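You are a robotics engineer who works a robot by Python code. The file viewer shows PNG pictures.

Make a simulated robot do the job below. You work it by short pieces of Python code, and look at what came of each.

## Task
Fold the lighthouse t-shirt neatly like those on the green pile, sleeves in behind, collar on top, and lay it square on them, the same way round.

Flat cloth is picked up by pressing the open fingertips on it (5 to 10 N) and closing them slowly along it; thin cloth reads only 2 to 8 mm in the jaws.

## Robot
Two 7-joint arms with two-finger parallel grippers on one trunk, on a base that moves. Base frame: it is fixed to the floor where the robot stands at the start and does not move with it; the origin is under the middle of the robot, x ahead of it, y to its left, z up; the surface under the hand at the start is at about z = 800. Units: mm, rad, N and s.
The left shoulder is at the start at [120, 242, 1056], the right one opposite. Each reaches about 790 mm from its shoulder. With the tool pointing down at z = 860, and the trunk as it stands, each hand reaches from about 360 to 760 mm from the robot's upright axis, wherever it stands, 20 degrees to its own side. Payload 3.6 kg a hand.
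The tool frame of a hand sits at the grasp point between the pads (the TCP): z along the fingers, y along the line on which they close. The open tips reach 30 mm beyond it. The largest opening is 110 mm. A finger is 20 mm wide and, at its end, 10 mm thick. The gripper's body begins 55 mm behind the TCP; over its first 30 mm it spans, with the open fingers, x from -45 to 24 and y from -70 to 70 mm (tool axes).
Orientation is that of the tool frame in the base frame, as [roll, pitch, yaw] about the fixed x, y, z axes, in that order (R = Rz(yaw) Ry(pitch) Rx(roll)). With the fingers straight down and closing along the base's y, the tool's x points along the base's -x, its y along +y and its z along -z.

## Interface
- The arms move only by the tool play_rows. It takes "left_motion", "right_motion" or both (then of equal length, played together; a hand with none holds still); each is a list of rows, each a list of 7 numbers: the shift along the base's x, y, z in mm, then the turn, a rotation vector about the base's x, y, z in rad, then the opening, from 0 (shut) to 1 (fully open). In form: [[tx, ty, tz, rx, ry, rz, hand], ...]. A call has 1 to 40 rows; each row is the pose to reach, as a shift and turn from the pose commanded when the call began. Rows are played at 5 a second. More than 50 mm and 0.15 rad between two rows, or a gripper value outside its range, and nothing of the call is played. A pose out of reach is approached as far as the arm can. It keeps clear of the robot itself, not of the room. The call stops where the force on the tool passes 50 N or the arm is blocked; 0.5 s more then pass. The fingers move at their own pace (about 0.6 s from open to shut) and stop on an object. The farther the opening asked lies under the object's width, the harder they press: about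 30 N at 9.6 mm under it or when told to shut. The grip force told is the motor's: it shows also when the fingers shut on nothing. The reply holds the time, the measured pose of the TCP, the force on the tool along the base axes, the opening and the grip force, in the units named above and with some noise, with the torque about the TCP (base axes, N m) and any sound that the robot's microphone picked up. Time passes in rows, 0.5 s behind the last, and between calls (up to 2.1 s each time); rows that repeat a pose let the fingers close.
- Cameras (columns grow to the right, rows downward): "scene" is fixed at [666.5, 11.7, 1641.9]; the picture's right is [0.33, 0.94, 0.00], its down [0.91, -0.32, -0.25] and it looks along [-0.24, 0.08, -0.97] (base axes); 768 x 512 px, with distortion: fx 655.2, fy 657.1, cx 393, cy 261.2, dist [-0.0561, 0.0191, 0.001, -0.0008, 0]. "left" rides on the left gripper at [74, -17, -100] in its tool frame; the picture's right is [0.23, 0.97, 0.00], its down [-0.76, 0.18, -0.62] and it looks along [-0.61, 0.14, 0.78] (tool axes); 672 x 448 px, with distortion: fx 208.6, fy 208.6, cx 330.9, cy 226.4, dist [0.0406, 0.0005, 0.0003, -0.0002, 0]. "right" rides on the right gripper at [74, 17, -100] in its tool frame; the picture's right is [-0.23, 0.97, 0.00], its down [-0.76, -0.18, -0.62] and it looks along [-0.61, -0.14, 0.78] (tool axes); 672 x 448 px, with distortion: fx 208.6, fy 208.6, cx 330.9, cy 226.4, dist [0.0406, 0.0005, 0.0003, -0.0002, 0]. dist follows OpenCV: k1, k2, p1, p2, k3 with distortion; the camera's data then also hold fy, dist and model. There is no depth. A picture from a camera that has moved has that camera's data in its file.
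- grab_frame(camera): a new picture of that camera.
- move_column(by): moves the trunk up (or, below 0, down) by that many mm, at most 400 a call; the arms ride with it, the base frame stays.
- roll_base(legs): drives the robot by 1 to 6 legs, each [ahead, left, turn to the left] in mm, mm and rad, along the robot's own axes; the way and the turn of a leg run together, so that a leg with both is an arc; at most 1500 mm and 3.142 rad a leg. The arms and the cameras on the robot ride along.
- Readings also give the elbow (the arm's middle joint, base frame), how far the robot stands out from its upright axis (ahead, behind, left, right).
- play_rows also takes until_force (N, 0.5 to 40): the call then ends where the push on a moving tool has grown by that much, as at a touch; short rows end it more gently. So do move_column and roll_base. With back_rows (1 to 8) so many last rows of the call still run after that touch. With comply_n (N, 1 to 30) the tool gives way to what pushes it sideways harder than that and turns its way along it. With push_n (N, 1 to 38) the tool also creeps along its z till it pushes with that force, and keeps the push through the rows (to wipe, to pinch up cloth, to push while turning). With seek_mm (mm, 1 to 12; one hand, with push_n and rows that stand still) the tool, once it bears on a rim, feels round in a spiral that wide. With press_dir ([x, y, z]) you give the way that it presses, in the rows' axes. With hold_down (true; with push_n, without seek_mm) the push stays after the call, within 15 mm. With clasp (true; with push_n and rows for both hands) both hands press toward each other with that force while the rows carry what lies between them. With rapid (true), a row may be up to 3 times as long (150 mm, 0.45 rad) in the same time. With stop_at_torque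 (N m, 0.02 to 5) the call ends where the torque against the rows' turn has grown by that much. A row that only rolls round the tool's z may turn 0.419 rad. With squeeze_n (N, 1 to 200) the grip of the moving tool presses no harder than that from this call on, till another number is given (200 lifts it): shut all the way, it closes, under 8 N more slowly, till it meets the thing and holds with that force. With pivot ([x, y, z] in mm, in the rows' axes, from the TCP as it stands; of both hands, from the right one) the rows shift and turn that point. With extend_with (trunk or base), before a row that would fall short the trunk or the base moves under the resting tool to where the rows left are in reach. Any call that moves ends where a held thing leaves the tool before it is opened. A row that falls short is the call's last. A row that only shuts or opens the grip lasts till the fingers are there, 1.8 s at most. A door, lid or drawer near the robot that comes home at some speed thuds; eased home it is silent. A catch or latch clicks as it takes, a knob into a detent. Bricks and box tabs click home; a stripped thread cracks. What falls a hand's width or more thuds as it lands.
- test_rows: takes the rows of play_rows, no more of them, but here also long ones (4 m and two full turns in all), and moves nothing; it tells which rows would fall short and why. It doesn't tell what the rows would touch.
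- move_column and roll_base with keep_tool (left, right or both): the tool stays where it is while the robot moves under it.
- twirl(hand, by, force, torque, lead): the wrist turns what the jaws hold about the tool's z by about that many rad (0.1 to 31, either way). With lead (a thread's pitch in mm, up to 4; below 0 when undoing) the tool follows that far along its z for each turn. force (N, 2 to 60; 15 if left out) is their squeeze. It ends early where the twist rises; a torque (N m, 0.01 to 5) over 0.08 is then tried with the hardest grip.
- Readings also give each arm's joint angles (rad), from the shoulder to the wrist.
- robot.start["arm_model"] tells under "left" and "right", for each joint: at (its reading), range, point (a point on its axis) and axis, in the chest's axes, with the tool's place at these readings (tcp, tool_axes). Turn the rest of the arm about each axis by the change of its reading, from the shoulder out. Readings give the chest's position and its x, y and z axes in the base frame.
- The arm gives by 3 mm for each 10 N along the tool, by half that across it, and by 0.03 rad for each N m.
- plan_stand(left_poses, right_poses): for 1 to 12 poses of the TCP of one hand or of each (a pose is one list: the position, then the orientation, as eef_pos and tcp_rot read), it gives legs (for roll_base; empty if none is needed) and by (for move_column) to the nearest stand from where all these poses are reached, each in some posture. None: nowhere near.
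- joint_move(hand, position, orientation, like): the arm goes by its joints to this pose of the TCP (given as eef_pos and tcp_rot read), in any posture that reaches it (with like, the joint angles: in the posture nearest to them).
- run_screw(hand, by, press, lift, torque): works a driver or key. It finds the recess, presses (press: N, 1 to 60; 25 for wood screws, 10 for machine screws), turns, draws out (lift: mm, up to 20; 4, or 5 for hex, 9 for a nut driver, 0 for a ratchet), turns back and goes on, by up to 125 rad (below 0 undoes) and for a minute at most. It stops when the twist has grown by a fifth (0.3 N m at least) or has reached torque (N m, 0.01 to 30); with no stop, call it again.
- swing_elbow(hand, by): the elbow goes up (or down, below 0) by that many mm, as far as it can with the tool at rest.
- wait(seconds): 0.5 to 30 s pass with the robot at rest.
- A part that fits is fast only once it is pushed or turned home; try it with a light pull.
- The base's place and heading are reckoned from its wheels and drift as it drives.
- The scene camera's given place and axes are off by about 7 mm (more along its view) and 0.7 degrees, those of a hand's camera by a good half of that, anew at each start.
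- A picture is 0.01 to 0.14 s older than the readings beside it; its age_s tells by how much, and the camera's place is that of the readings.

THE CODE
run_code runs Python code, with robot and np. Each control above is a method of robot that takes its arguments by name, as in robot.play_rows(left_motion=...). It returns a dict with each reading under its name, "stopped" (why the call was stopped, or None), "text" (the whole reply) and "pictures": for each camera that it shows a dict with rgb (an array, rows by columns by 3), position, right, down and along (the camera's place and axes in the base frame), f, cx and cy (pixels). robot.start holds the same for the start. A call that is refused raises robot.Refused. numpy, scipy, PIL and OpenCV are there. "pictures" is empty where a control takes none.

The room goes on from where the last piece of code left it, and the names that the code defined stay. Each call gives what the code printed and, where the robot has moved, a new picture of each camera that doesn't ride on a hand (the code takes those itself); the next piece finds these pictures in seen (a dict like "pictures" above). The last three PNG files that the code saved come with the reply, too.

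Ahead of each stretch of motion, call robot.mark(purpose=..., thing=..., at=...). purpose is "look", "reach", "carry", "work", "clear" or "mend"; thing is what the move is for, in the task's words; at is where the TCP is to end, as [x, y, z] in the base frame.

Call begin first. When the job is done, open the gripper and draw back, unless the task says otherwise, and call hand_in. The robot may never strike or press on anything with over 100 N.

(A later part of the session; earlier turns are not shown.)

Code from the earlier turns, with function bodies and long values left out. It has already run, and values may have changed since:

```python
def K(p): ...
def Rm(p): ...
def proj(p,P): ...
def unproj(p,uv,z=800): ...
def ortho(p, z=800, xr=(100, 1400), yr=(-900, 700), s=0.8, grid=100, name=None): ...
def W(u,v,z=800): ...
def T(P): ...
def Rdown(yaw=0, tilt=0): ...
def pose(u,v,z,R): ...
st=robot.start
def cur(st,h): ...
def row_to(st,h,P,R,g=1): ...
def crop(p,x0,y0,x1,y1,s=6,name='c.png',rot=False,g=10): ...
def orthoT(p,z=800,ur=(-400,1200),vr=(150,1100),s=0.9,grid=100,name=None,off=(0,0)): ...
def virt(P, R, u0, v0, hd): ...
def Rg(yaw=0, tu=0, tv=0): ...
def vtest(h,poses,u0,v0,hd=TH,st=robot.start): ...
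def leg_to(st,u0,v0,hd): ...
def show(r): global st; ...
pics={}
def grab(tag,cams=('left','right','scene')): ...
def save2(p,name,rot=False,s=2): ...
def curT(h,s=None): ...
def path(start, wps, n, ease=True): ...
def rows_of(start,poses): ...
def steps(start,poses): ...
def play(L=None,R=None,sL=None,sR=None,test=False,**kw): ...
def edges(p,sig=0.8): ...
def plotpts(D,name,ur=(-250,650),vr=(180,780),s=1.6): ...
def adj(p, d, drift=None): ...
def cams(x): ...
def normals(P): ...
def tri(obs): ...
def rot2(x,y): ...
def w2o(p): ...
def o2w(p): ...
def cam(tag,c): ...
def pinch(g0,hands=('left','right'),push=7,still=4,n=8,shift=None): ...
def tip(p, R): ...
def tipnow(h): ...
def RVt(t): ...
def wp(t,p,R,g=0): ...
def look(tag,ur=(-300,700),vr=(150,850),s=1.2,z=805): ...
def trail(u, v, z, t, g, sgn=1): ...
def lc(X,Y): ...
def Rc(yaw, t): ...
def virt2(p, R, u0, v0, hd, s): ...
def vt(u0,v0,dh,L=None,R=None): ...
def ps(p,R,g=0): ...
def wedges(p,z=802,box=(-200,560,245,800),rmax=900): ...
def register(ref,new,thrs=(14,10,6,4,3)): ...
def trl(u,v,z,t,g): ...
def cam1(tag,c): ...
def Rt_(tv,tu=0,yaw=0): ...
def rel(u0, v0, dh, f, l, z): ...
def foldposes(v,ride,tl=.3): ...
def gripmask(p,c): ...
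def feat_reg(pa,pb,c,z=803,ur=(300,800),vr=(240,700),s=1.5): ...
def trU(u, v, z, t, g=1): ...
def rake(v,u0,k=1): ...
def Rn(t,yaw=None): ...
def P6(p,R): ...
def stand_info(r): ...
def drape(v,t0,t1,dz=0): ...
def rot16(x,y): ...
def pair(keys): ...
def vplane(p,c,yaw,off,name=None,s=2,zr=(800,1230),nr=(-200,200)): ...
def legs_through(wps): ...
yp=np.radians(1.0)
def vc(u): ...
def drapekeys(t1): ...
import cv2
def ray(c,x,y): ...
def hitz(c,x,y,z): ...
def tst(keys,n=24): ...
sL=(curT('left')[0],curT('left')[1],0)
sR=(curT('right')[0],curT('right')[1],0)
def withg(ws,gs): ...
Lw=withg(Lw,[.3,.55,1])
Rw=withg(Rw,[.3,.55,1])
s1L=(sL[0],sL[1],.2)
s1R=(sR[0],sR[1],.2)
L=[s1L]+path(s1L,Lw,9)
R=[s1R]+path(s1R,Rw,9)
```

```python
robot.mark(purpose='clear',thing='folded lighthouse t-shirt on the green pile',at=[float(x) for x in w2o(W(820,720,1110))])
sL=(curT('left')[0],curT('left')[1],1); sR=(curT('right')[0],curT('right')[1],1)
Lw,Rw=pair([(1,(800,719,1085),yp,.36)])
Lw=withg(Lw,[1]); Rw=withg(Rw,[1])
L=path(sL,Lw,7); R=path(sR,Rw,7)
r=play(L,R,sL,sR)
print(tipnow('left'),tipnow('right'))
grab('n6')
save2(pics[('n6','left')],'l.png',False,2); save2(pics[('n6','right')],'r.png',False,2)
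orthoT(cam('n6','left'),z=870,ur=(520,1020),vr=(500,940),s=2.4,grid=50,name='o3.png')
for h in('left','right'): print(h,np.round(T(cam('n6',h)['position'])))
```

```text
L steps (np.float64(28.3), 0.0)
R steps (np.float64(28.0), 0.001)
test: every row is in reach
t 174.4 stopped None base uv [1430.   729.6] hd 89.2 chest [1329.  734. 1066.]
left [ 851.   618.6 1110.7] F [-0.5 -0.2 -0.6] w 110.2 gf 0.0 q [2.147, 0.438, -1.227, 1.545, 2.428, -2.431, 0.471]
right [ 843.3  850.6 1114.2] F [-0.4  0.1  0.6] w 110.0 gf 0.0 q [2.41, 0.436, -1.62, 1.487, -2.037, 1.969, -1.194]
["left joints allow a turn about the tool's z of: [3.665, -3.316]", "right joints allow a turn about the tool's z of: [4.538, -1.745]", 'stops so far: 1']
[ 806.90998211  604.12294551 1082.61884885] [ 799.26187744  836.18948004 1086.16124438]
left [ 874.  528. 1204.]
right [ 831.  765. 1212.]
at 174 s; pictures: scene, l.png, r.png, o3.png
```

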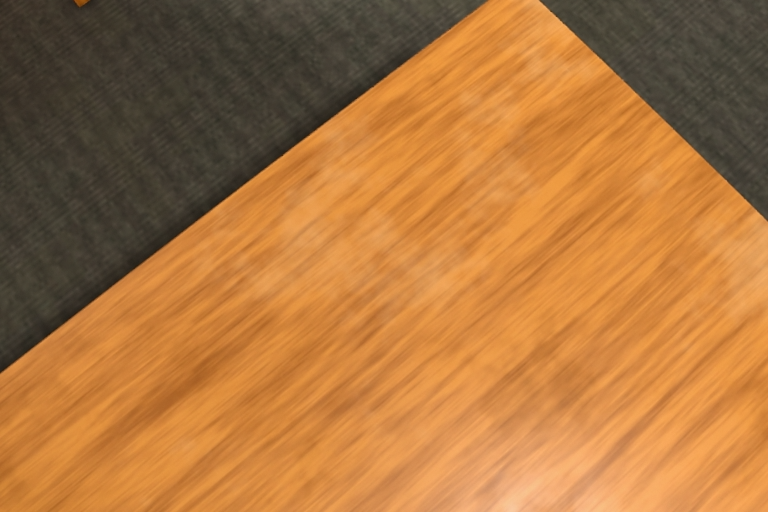

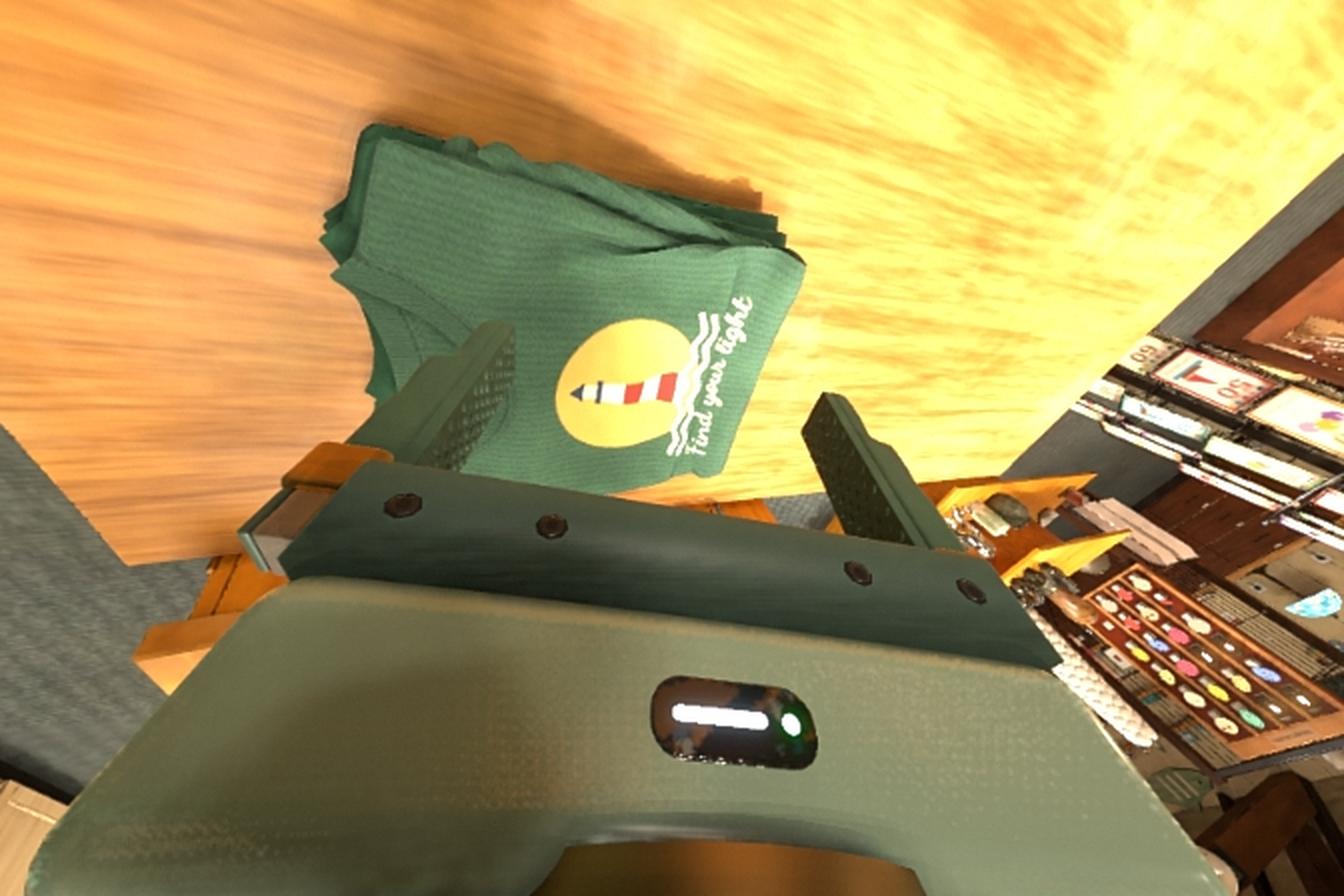

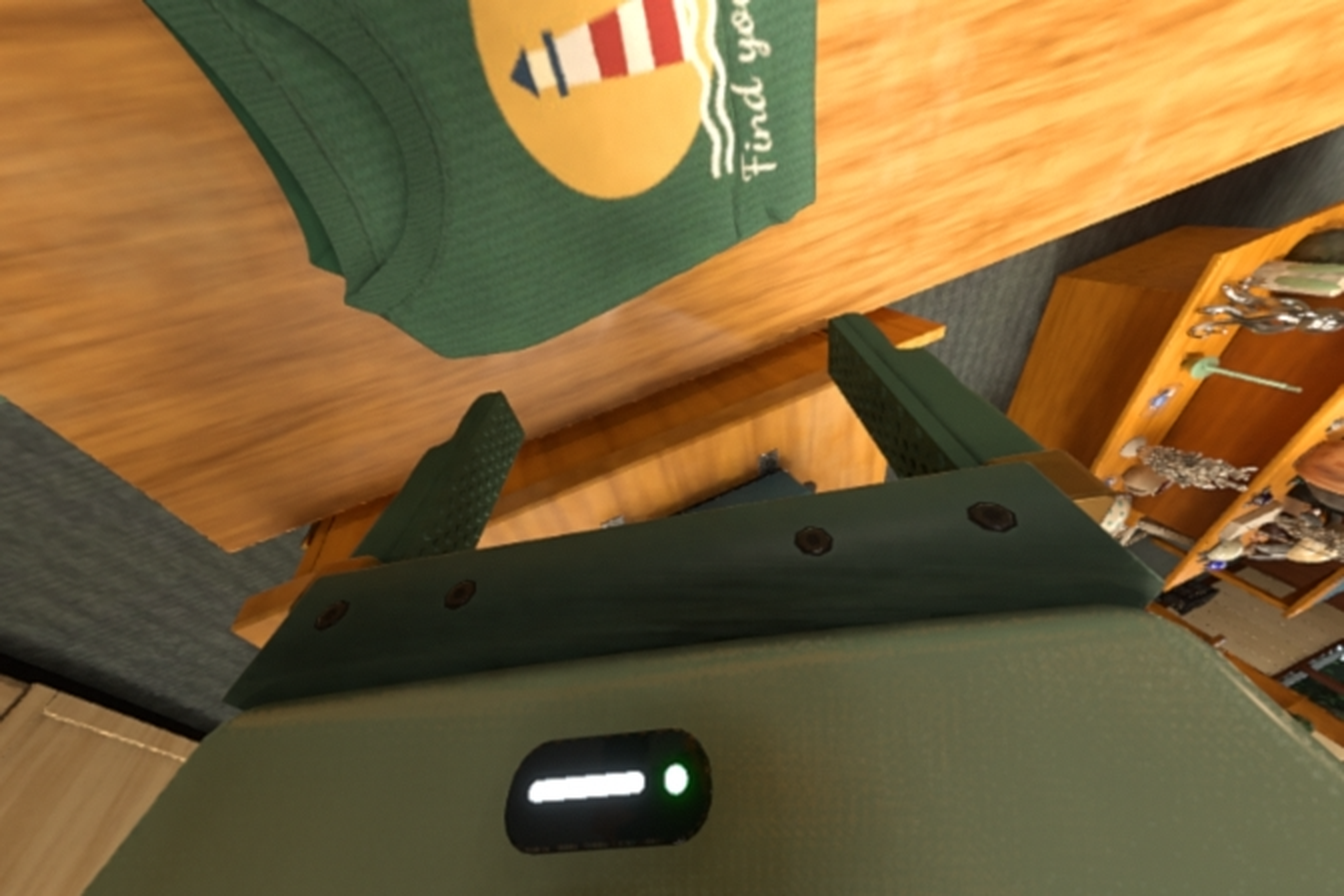

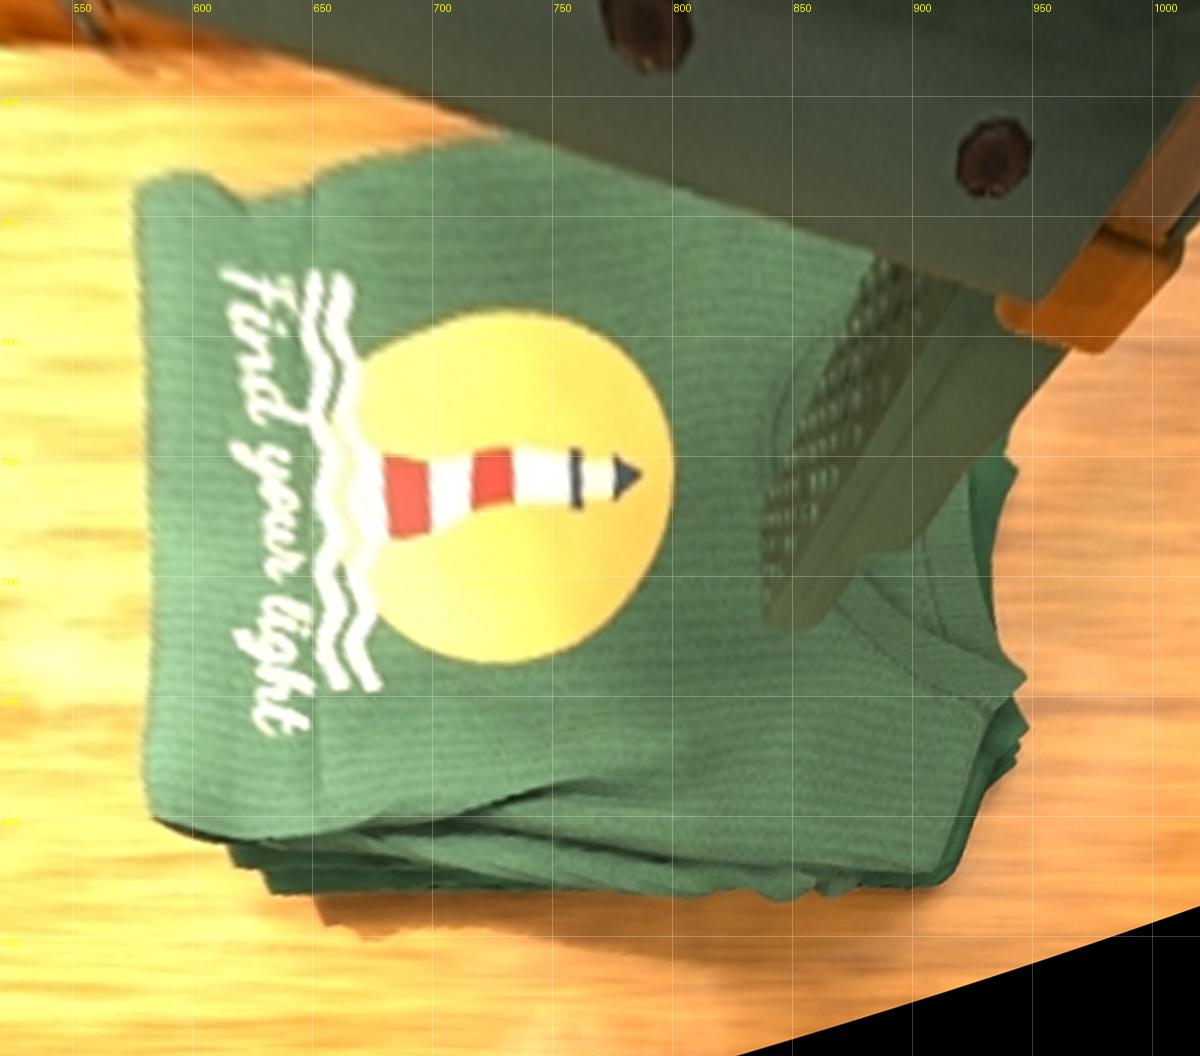

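```python
def tr2(obs):
    A=np.zeros((3,3)); b=np.zeros(3); rays=[]
    for tag,h,x,y in obs:
        o,d=ray(cam(tag,h),x/2-.25,y/2-.25); d/=np.linalg.norm(d)
        M=np.eye(3)-np.outer(d,d); A+=M; b+=M@o; rays.append((o,M))
    p=np.linalg.solve(A,b)
    return np.round(T(p),1),[round(float(np.linalg.norm(M@(p-o))),1) for o,M in rays]
P={'roof tip':[('n6','left',571,394),('n6','right',511,77),('n5','right',148,118)],
'far collar tip':[('n5','left',84,548),('n6','right',345,301)],
'nose far corner':[('n6','left',722,473),('n6','right',815,203),('n5','right',701,273)],
'stripe1 far/low':[('n6','left',672,402),('n6','right',684,60),('n5','right',468,97),('n5','left',541,456)],
'nose near':[('n6','left',805,264),('n5','left',692,281)],
'hem bump':[('n6','left',500,143),('n5','left',40,54)],
'wave far end':[('n6','left',668,455),('n6','right',716,178),('n5','right',546,252)],
'wave near end':[('n6','left',703,313),('n5','left',553,346)],
'pile collar tip far':[('n5','left',56,499),('n6','left',366,390),('n6','right',310,263)],
'far shoulder':[('n5','right',195,483),('n6','right',450,358)],
}
for k,o in P.items(): print(k,*tr2(o))
orthoT(cam('n6','right'),z=880,ur=(520,1020),vr=(600,940),s=2.4,grid=50,name='o1.png')
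crop(pics[('n6','left')],150,50,420,250,s=5,name='c.png',g=1000)
crop(pics[('n5','left')],0,10,360,160,s=4,name='c2.png',g=1000)
```

```text
roof tip [791.4 732.6 886.9] [0.7, 0.5, 1.1]
far collar tip [941.2 815.1 861.6] [0.4, 0.4]
nose far corner [593.9 842.  890.4] [1.4, 0.9, 0.5]
stripe1 far/low [684.3 743.5 879.8] [0.8, 0.7, 1.0, 1.3]
nose near [603.8 594.6 892.3] [0.8, 0.8]
hem bump [847.6 564.3 874.7] [0.0, 0.0]
wave far end [677.4 805.7 892.7] [0.2, 0.4, 0.5]
wave near end [682.  648.6 883. ] [0.2, 0.2]
pile collar tip far [954.7 788.4 828.1] [11.7, 15.5, 4.4]
far shoulder [901.8 871.  863.5] [0.5, 0.5]
at 174 s; pictures: o1.png, c.png, c2.png
```

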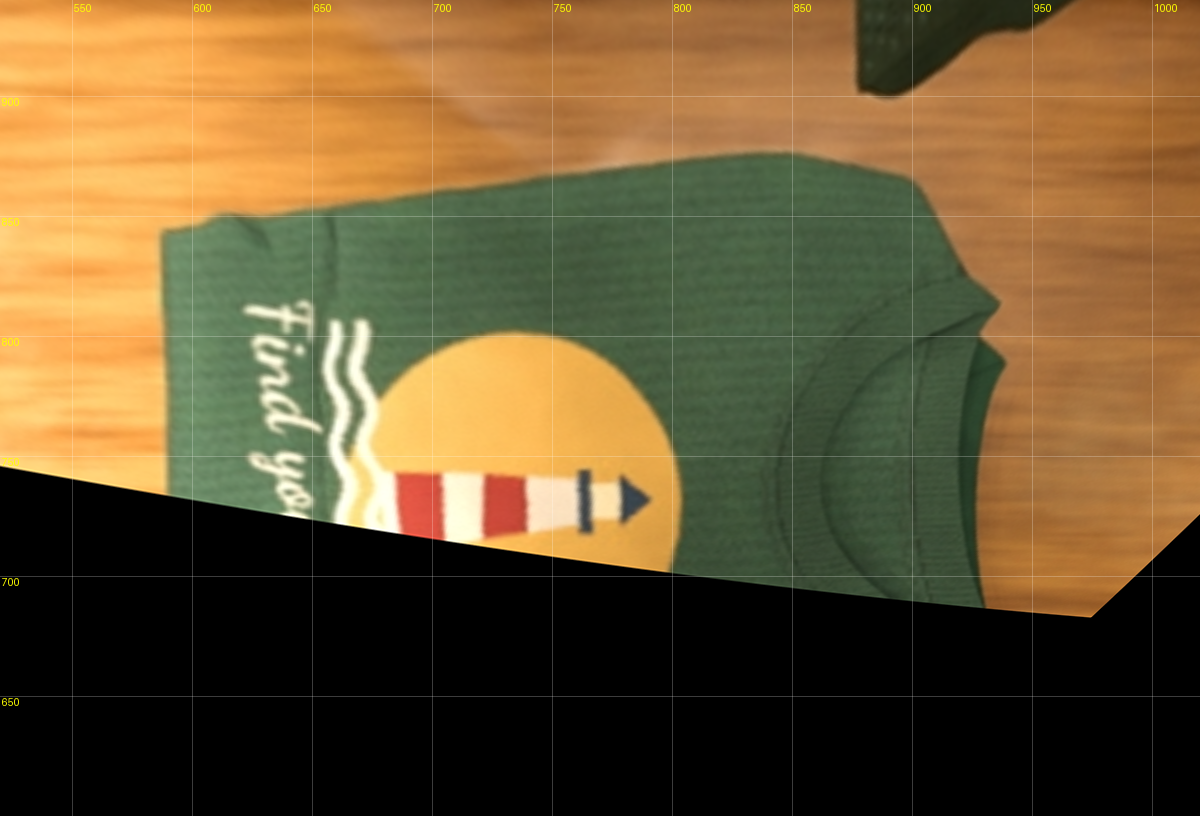

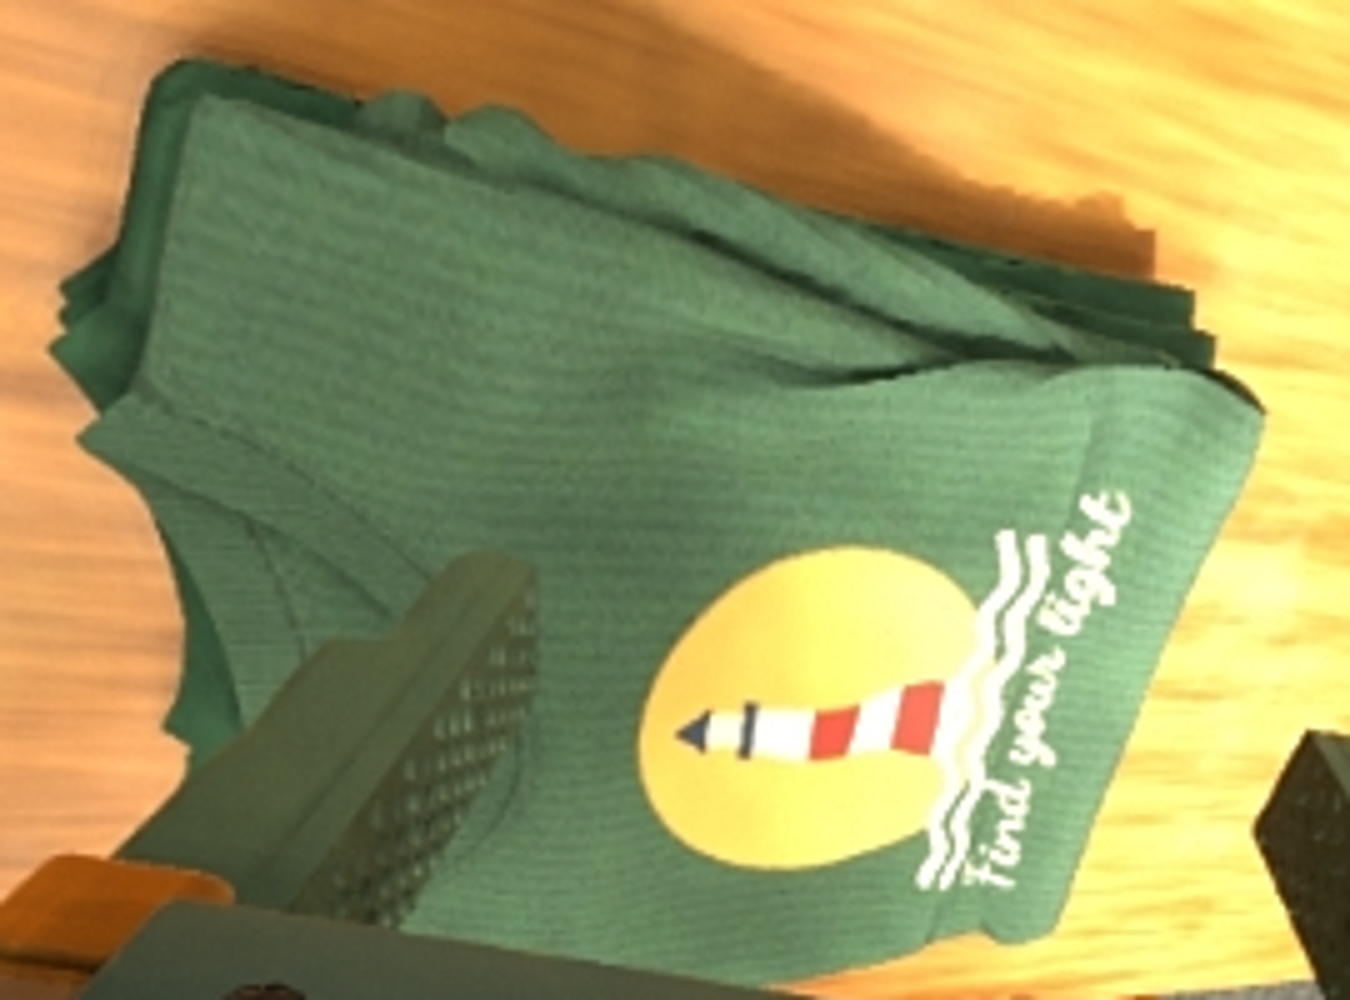

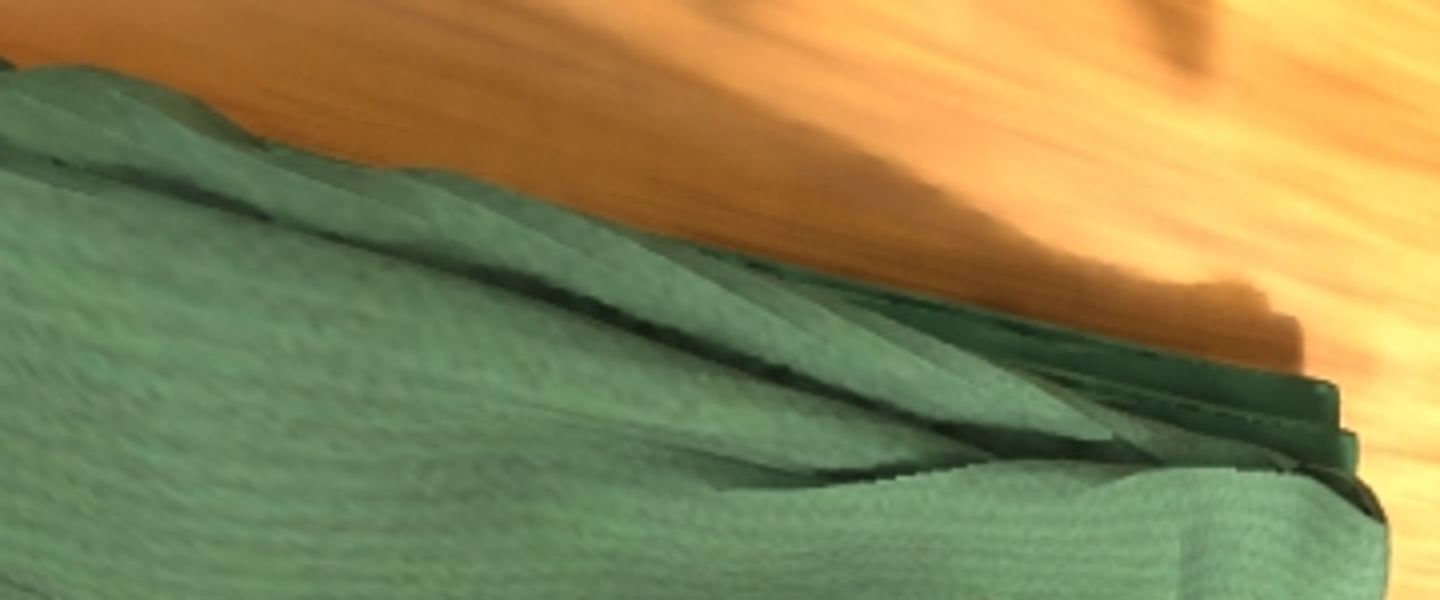

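```python
from scipy import ndimage as ndi
def proj(c,P):
    P=np.asarray(P,float); d=P-np.array(c['position'])
    X=np.stack([d@np.array(c['right']),d@np.array(c['down']),d@np.array(c['along'])],-1)
    x=X[...,0]/X[...,2]; y=X[...,1]/X[...,2]; k1,k2,p1,p2,k3=c['dist']; r2=x*x+y*y; f=1+k1*r2+k2*r2*r2
    xd=x*f+2*p1*x*y+p2*(r2+2*x*x); yd=y*f+p1*(r2+2*y*y)+2*p2*x*y
    return c['f']*xd+c['cx'],c.get('fy',c['f'])*yd+c['cy']
us=np.arange(570,970,1.0); vs=np.arange(900,540,-1.0); UU,VV=np.meshgrid(us,vs)
o0=W(0,0,0); e_u=W(1,0,0)-o0; e_v=W(0,1,0)-o0
def orth(c,z):
    P=o0+UU[...,None]*e_u+VV[...,None]*e_v+np.array([0,0,z])
    x,y=proj(c,P); g=c['rgb'].astype(np.float32).mean(2)
    return cv2.remap(np.log(g+5),x.astype(np.float32),y.astype(np.float32),cv2.INTER_CUBIC,borderValue=np.nan)
def sweep(a,b,zs,w=9):
    S=[]
    for z in zs:
        A=orth(a,z);B=orth(b,z); m=np.isfinite(A)&np.isfinite(B); A=np.nan_to_num(A);B=np.nan_to_num(B)
        A=ndi.gaussian_filter(A,1)-ndi.gaussian_filter(A,4);B=ndi.gaussian_filter(B,1)-ndi.gaussian_filter(B,4)
        G=lambda X:ndi.gaussian_filter(X,w)
        S.append(np.where(m,G(A*B)/np.sqrt(G(A*A)*G(B*B)+1e-12),0))
    return np.array(S)
zs=np.arange(840,912,1.0)
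S1=sweep(cam('n5','left'),cam('n6','left'),zs); S2=sweep(cam('n5','right'),cam('n6','right'),zs)
for nm,S in (('L',S1),('R',S2)):
    Z=zs[S.argmax(0)]; Q=S.max(0)
    print(nm,'u:',list(range(610,931,30)))
    for v in range(860,570,-20):
        print(v,' '.join(('%4d'%Z[900-v,u-570] if Q[900-v,u-570]>.5 else '   .') for u in range(610,931,30)))
print(sorted(set(k[0] for k in pics)))
```

```text
L u: [610, 640, 670, 700, 730, 760, 790, 820, 850, 880, 910]
860    .    .    .    .  885    .    .    .    .    .    .
840    .    .    .    .    .    .  901    .    .    .    .
820    .    .    .    .    .    .    .    .    .    .    .
800    .    .    .    .    .    .    .    .    .    .    .
780    .  877    .    .    .    .    .    .    .    .    .
760  875  876  884    .    .    .    .    .    .    .    .
740  875  871  885  877    .    .    .    .    .    .    .
720  871  869  882  877    .    .    .    .    .    .    .
700  871  872  883    .    .    .  886  888    .    .    .
680  876  874  883    .    .  874  885  887    .    .    .
660  877  875  885    .    .  881  881  880  881    .    .
640    .  875  884    .    .  879  879  880    .    .    .
620  888  875  881  879  881  887  885  882    .    .    .
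600  890  883  872  880  881  879  881  892    .    .    .
580  887  847  868  873  875  878  880  885    .    .    .
R u: [610, 640, 670, 700, 730, 760, 790, 820, 850, 880, 910]
860  885  893  891  911  911    .  906  905  886  873  864
840  889  889  891  911  911  911  911  911    .    .  865
820  889  885  893    .  885  887    .    .    .    .    .
800  886  885  893  875  879  888  889  845    .    .    .
780  882  883  893  882  879  888  890    .    .    .    .
760    .  880  889  886  885  885  890    .    .    .    .
740    .    .    .  879  886  885  886    .    .    .    .
720    .    .    .  849  884  886    .    .    .    .    .
700    .    .    .    .    .    .    .    .    .    .    .
680    .    .    .    .    .    .    .    .    .    .    .
660    .    .    .    .    .    .    .    .    .    .    .
640    .    .    .    .    .    .    .    .    .    .    .
620    .    .    .    .    .    .    .    .    .    .    .
600    .    .    .    .    .    .    .    .    .    .    .
580    .    .    .    .    .    .    .    .    .    .    .
['b1', 'b2', 'b3', 'c1', 'c2', 'f1', 'f2', 'f3', 'f4', 'f5', 'g1', 'g1b', 'g2', 'g3', 'h1', 'h2', 'h3', 'h4', 'k1', 'k2', 'k3', 'n0', 'n1', 'n2', 'n3', 'n4', 'n5', 'n6', 'p1', 'p2', 'pre1', 'pre2', 'pre3', 't1']
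at 174 s; pictures: none, as the robot has not moved
```

```python
from PIL import Image
order=list(dict.fromkeys(k[0] for k in pics)); print(order)
tags=order[-15:-7]
ims=[]
for t in tags:
    row=[]
    for h in('left','right','scene'):
        im=pics[(t,h)]['rgb'] if (t,h) in pics else np.zeros((448,672,3),np.uint8)
        im=cv2.resize(im,(504,336)); im=im.copy(); cv2.putText(im,t+' '+h,(5,20),0,.7,(255,255,0),2); row.append(im)
    ims.append(np.hstack(row))
Image.fromarray(np.vstack(ims[:4])).save('m1.png'); Image.fromarray(np.vstack(ims[4:])).save('m2.png')
```

```text
['b1', 'pre1', 't1', 'g1', 'g1b', 'p1', 'p2', 'f1', 'f2', 'f3', 'k1', 'k2', 'b2', 'pre2', 'g2', 'f4', 'f5', 'k3', 'b3', 'pre3', 'g3', 'h1', 'h2', 'h3', 'h4', 'n0', 'n1', 'n2', 'c1', 'c2', 'n3', 'n4', 'n5', 'n6']
at 174 s; pictures: m1.png, m2.png
```

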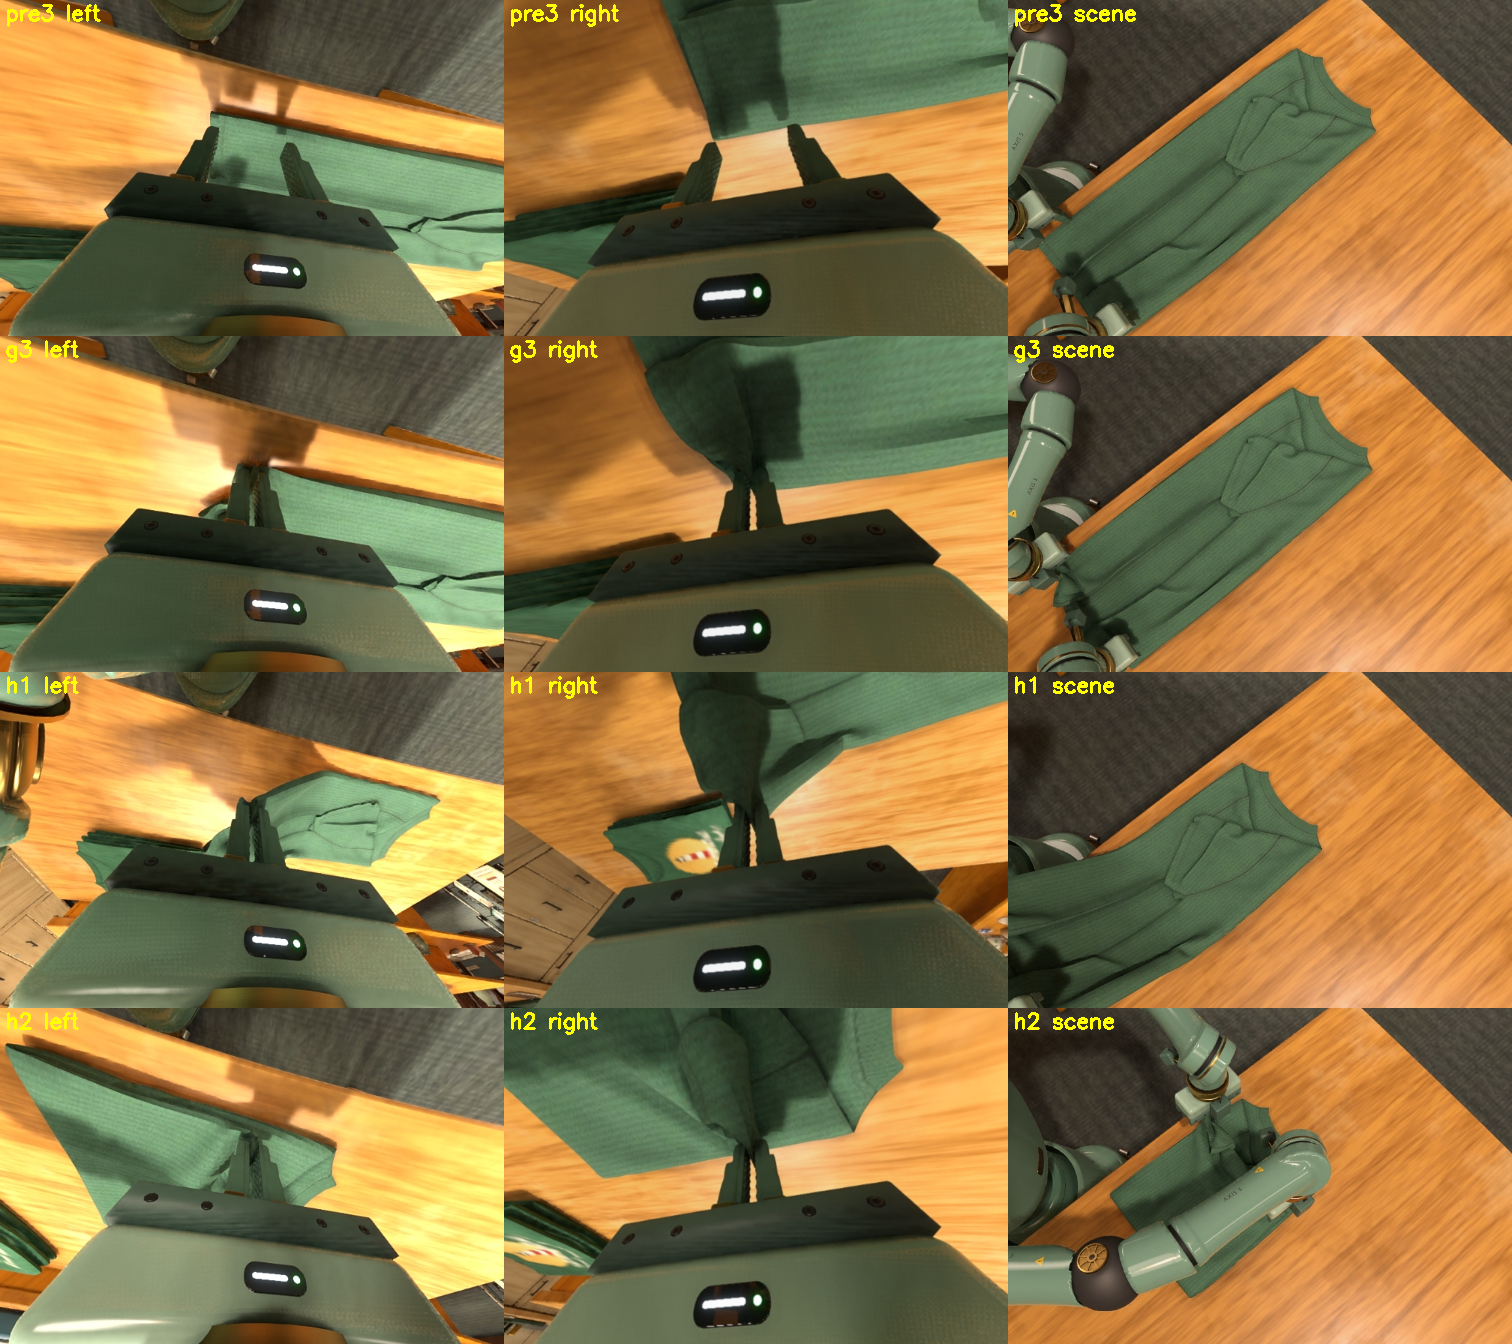

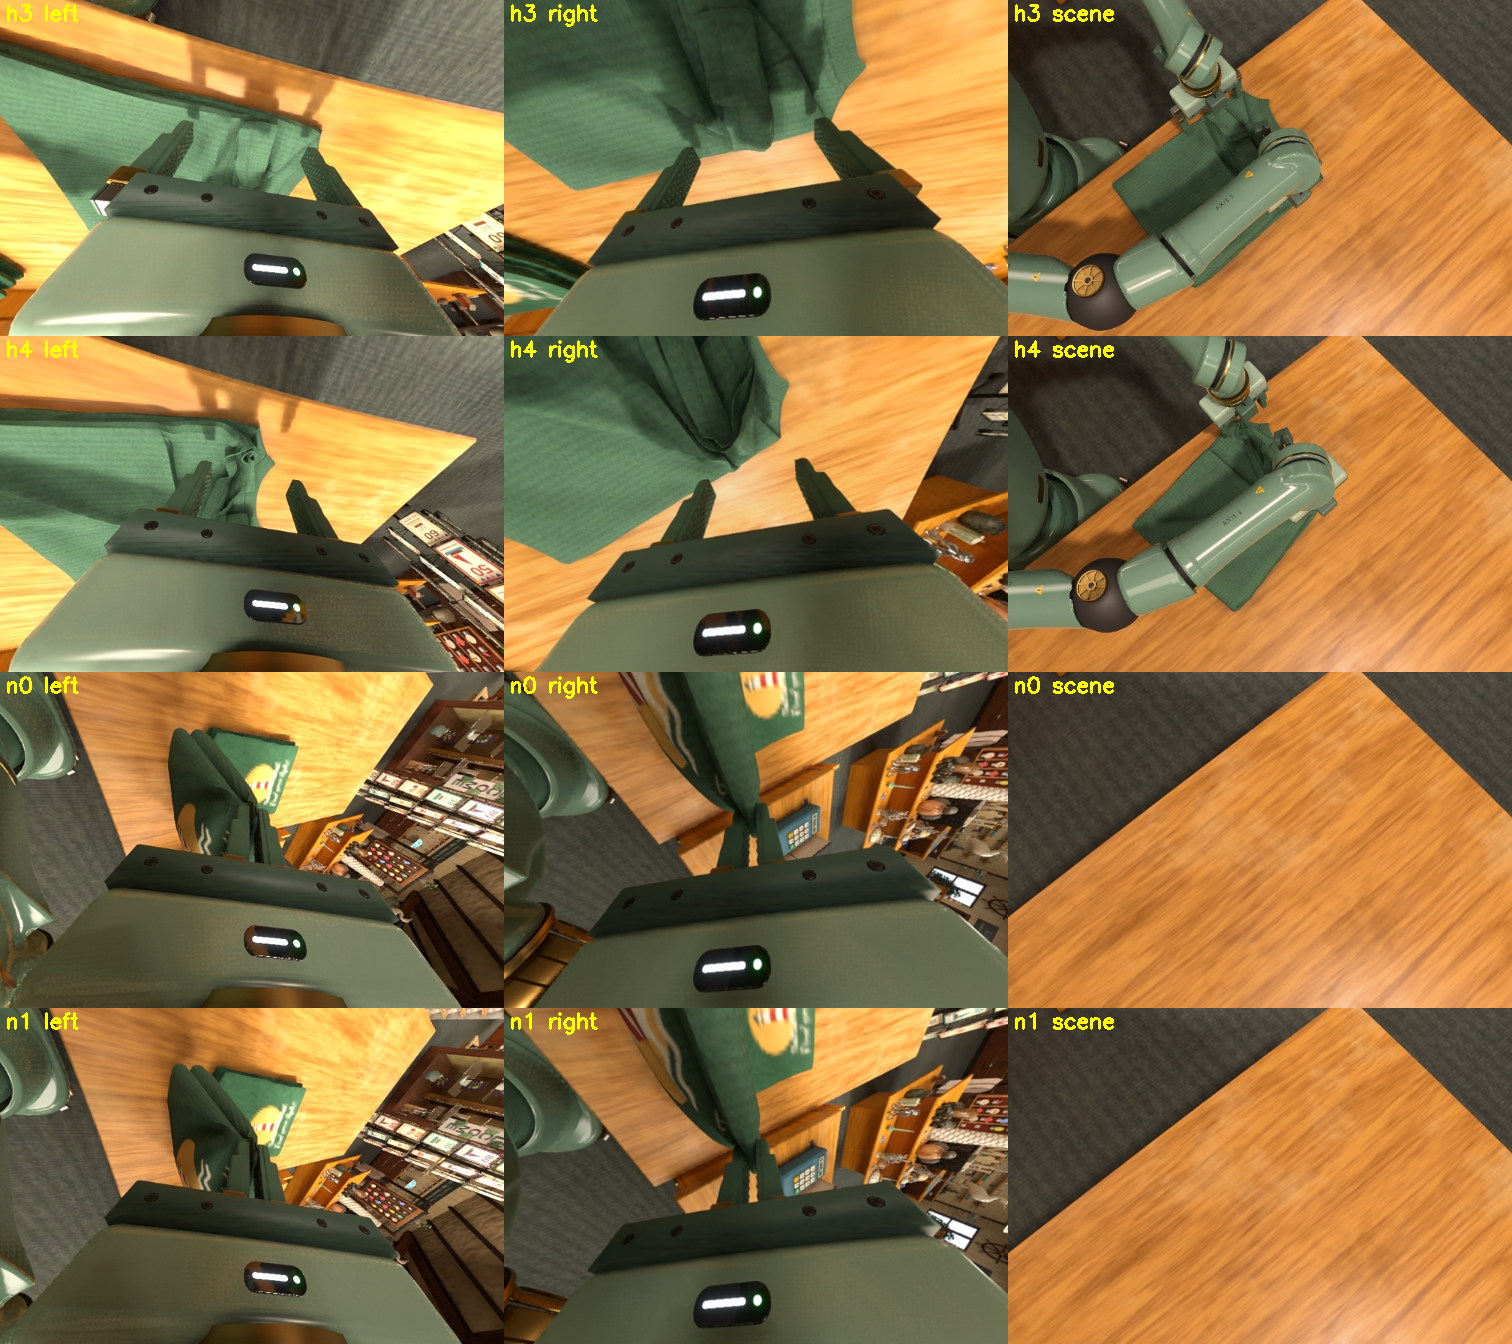

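```python
poly=np.array([(600,597),(625,589),(680,590),(720,580),(760,572),(805,567),(830,569),(848,564),(872,567),(882,574),(912,578),(928,640),(945,657),(925,690),(919,735),(925,790),(941,815),(925,828),(902,871),(850,875),(780,866),(730,859),(660,851),(615,847),(594,842),(597,720)],np.float32)
rc=cv2.minAreaRect(poly); print(rc,cv2.contourArea(poly)/(rc[1][0]*rc[1][1]))
robot.mark(purpose='reach',thing='side edges of the folded lighthouse t-shirt',at=[float(x) for x in w2o(W(830,543,886))])
sL=(curT('left')[0],curT('left')[1],1); sR=(curT('right')[0],curT('right')[1],1)
Lw=[wp(.35,(818,560,1000),Rn(.22,0),.75),wp(.7,(828,543,910),Rn(.04,0),.55),wp(1,(828,543,856),Rn(0,0),.55)]
Rw=[wp(.35,(825,880,1000),Rn(.22,0),.75),wp(.7,(848,898,910),Rn(.04,0),.55),wp(1,(848,898,856),Rn(0,0),.55)]
L=path(sL,Lw,11); R=path(sR,Rw,11)
play(L,R,sL,sR,test=True)
L2=L+path(L[-1],[wp(1,(828,580,856),Rn(0,0),.55)],3); R2=R+path(R[-1],[wp(1,(848,860,856),Rn(0,0),.55)],3)
play(L2,R2,sL,sR,test=True)
print(st['left_elbow'],st['right_elbow'],T(o2w(np.array(st['right_elbow']))))
```

```text
((770.2818603515625, 717.5722045898438), (346.3655090332031, 310.8578186035156), 1.4028815031051636) 0.8628367412762155
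L steps (np.float64(32.0), 0.06)
R steps (np.float64(32.8), 0.06)
test: every row is in reach
L steps (np.float64(32.0), 0.06)
R steps (np.float64(32.8), 0.06)
test: every row is in reach
[730.9, -817.5, 1153.2] [1396.2, -600.6, 1216.4] [1066.09289466 1046.97832882 1216.4       ]
at 174 s; pictures: scene
```

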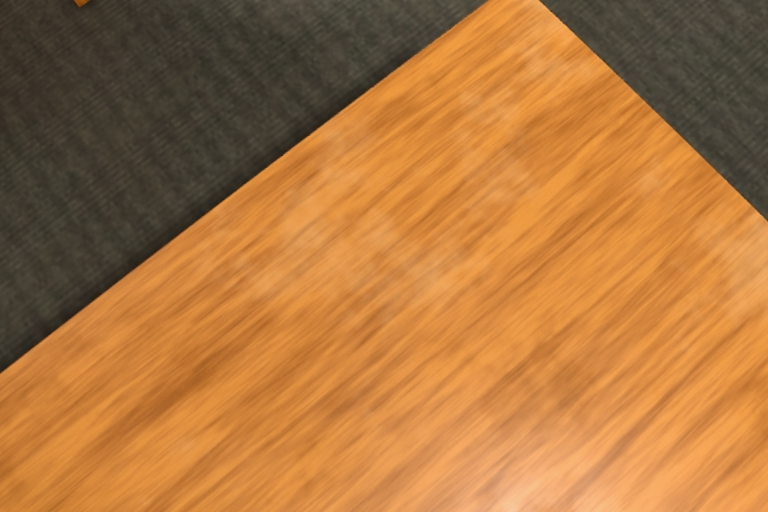

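```python
r=play(L,R,sL,sR)
print(tipnow('left'),tipnow('right'),T(o2w(np.array(st['right_elbow']))))
grab('s1')
save2(pics[('s1','left')],'l.png',False,2); save2(pics[('s1','right')],'r.png',False,2)
for h in('left','right'): print(h,np.round(T(cam('s1',h)['position'])))
```

```text
L steps (np.float64(32.0), 0.06)
R steps (np.float64(32.8), 0.06)
test: every row is in reach
t 177.2 stopped None base uv [1430.   729.6] hd 89.2 chest [1328.  733. 1063.]
left [859.6 555.  889.6] F [-0.2 -0.2  0.5] w 60.3 gf 0.0 q [1.642, 0.614, -1.196, 1.642, 2.258, -2.318, 0.272]
right [881.5 910.7 886. ] F [ 0.1  0.2 -0.2] w 60.6 gf 0.0 q [2.018, 0.644, -1.733, 1.712, -2.011, 1.805, -1.103]
["left joints allow a turn about the tool's z of: [3.491, -3.491]", "right joints allow a turn about the tool's z of: [4.538, -1.92]", 'stops so far: 1']
[826.00873265 540.58136618 859.60038027] [848.40792752 896.39643159 856.00087972] [1053.99464655 1105.54386811 1095.5       ]
left [845. 466. 997.]
right [833. 824. 984.]
at 177 s; pictures: scene, l.png, r.png
```

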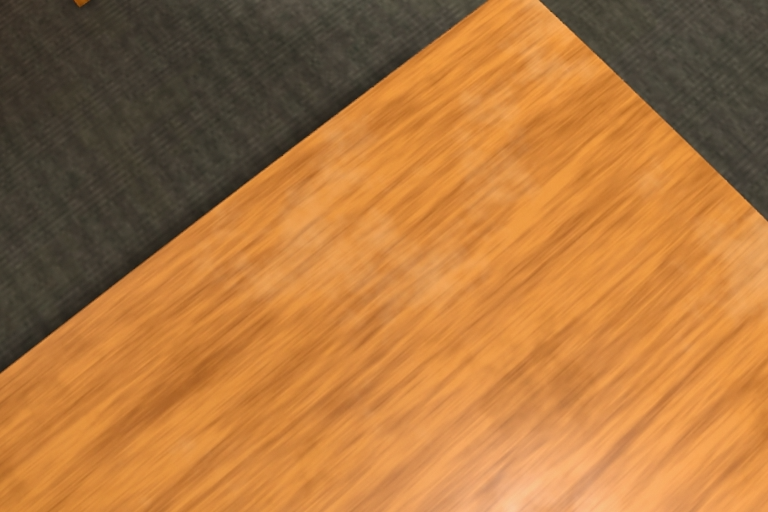

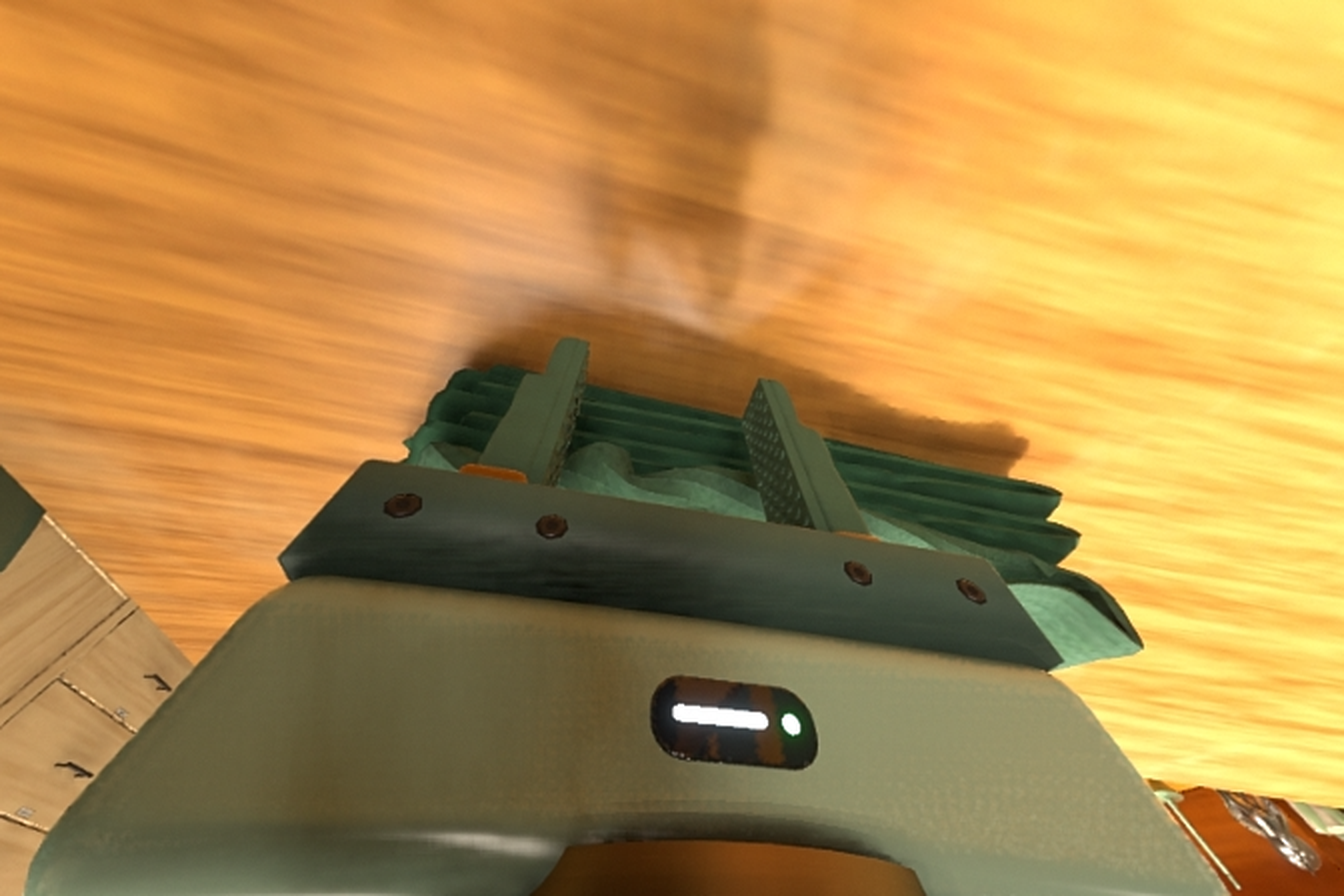

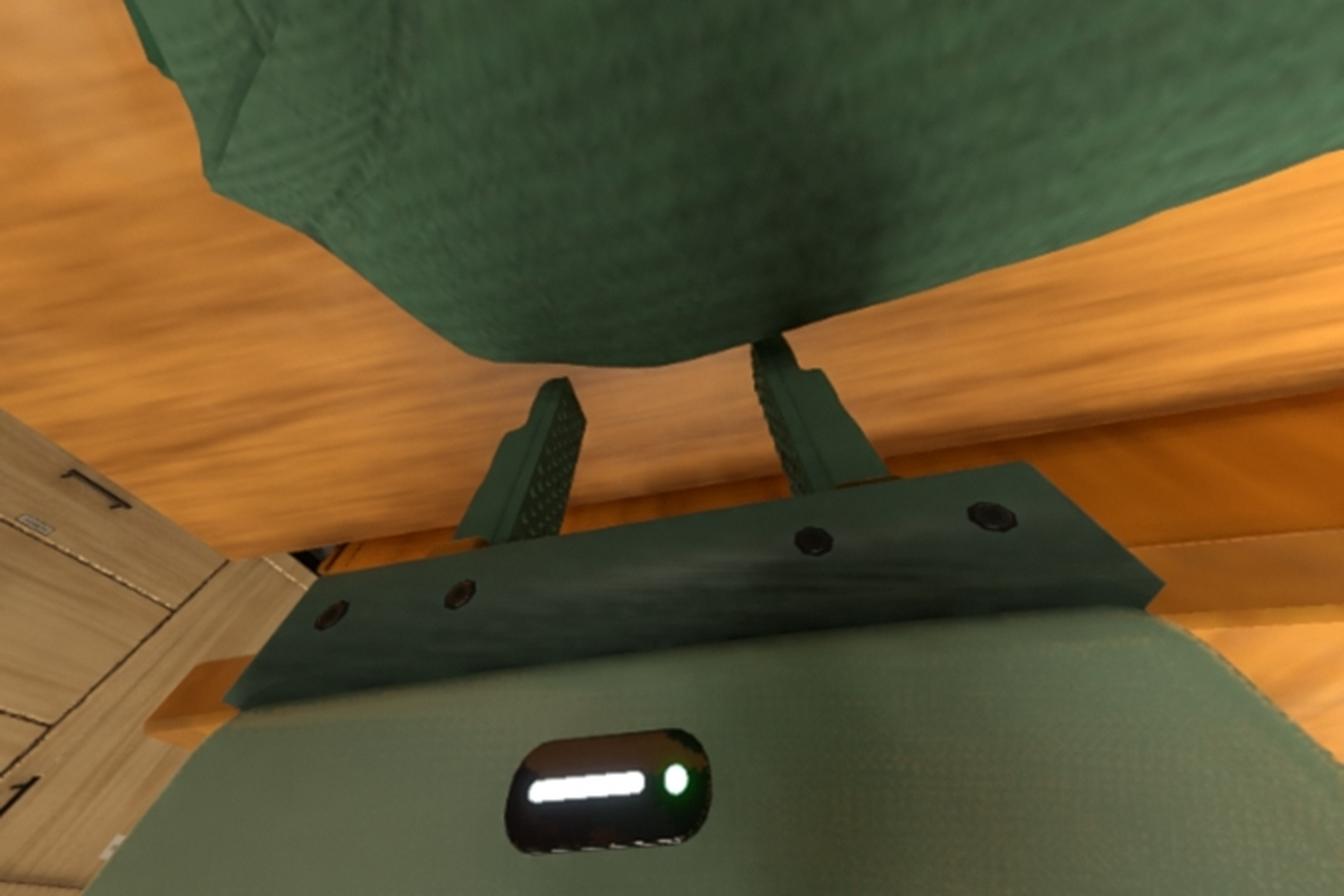

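```python
print('hem bump',*tr2([('n6','left',500,143),('n5','left',40,54),('s1','left',600,444)]))
print('hem bump2',*tr2([('n6','left',548,162),('n5','left',215,105),('s1','left',700,466)]))
print('far shoulder',*tr2([('n5','right',195,483),('n6','right',450,358),('s1','right',478,358)]))
print('far collar tip',*tr2([('n5','left',84,548),('n6','right',345,301),('s1','right',211,189)]))
c=cam('s1','left')
def hitv(c,x,y,v):
    o,d=ray(c,x/2-.25,y/2-.25); a=T(o); b=T(o+d); s=(v-a[1])/(b[1]-a[1]); return np.round(a+s*(b-a),1)
for nm,(x,y) in {'pile bottom':(660,398),'pile line1':(660,415),'pile line2':(660,440),'pile line3':(650,462),'nose low':(1060,492),'nose mid':(1080,535)}.items(): print(nm,hitv(c,x,y,582))
crop(pics[('s1','left')],190,160,590,340,s=3.3,name='c.png',g=1000) if False else None
Image.fromarray(cv2.resize(pics[('s1','left')]['rgb'][160:340,190:590],None,fx=3.5,fy=3.5,interpolation=cv2.INTER_CUBIC)).save('c.png')
```

```text
hem bump [847.2 564.1 872.9] [0.4, 1.2, 1.5]
hem bump2 [811.7 567.  869.7] [6.9, 1.1, 6.0]
far shoulder [902.  870.3 863.2] [1.3, 0.4, 1.6]
far collar tip [941.7 815.6 861.5] [0.6, 0.6, 1.0]
pile bottom [818.8 582.  798.7]
pile line1 [818.7 582.  815.7]
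pile line2 [818.6 582.  837.4]
pile line3 [823.1 582.  855. ]
nose low [580.2 582.  815.1]
nose mid [600.2 582.  851.2]
at 177 s; pictures: c.png
```

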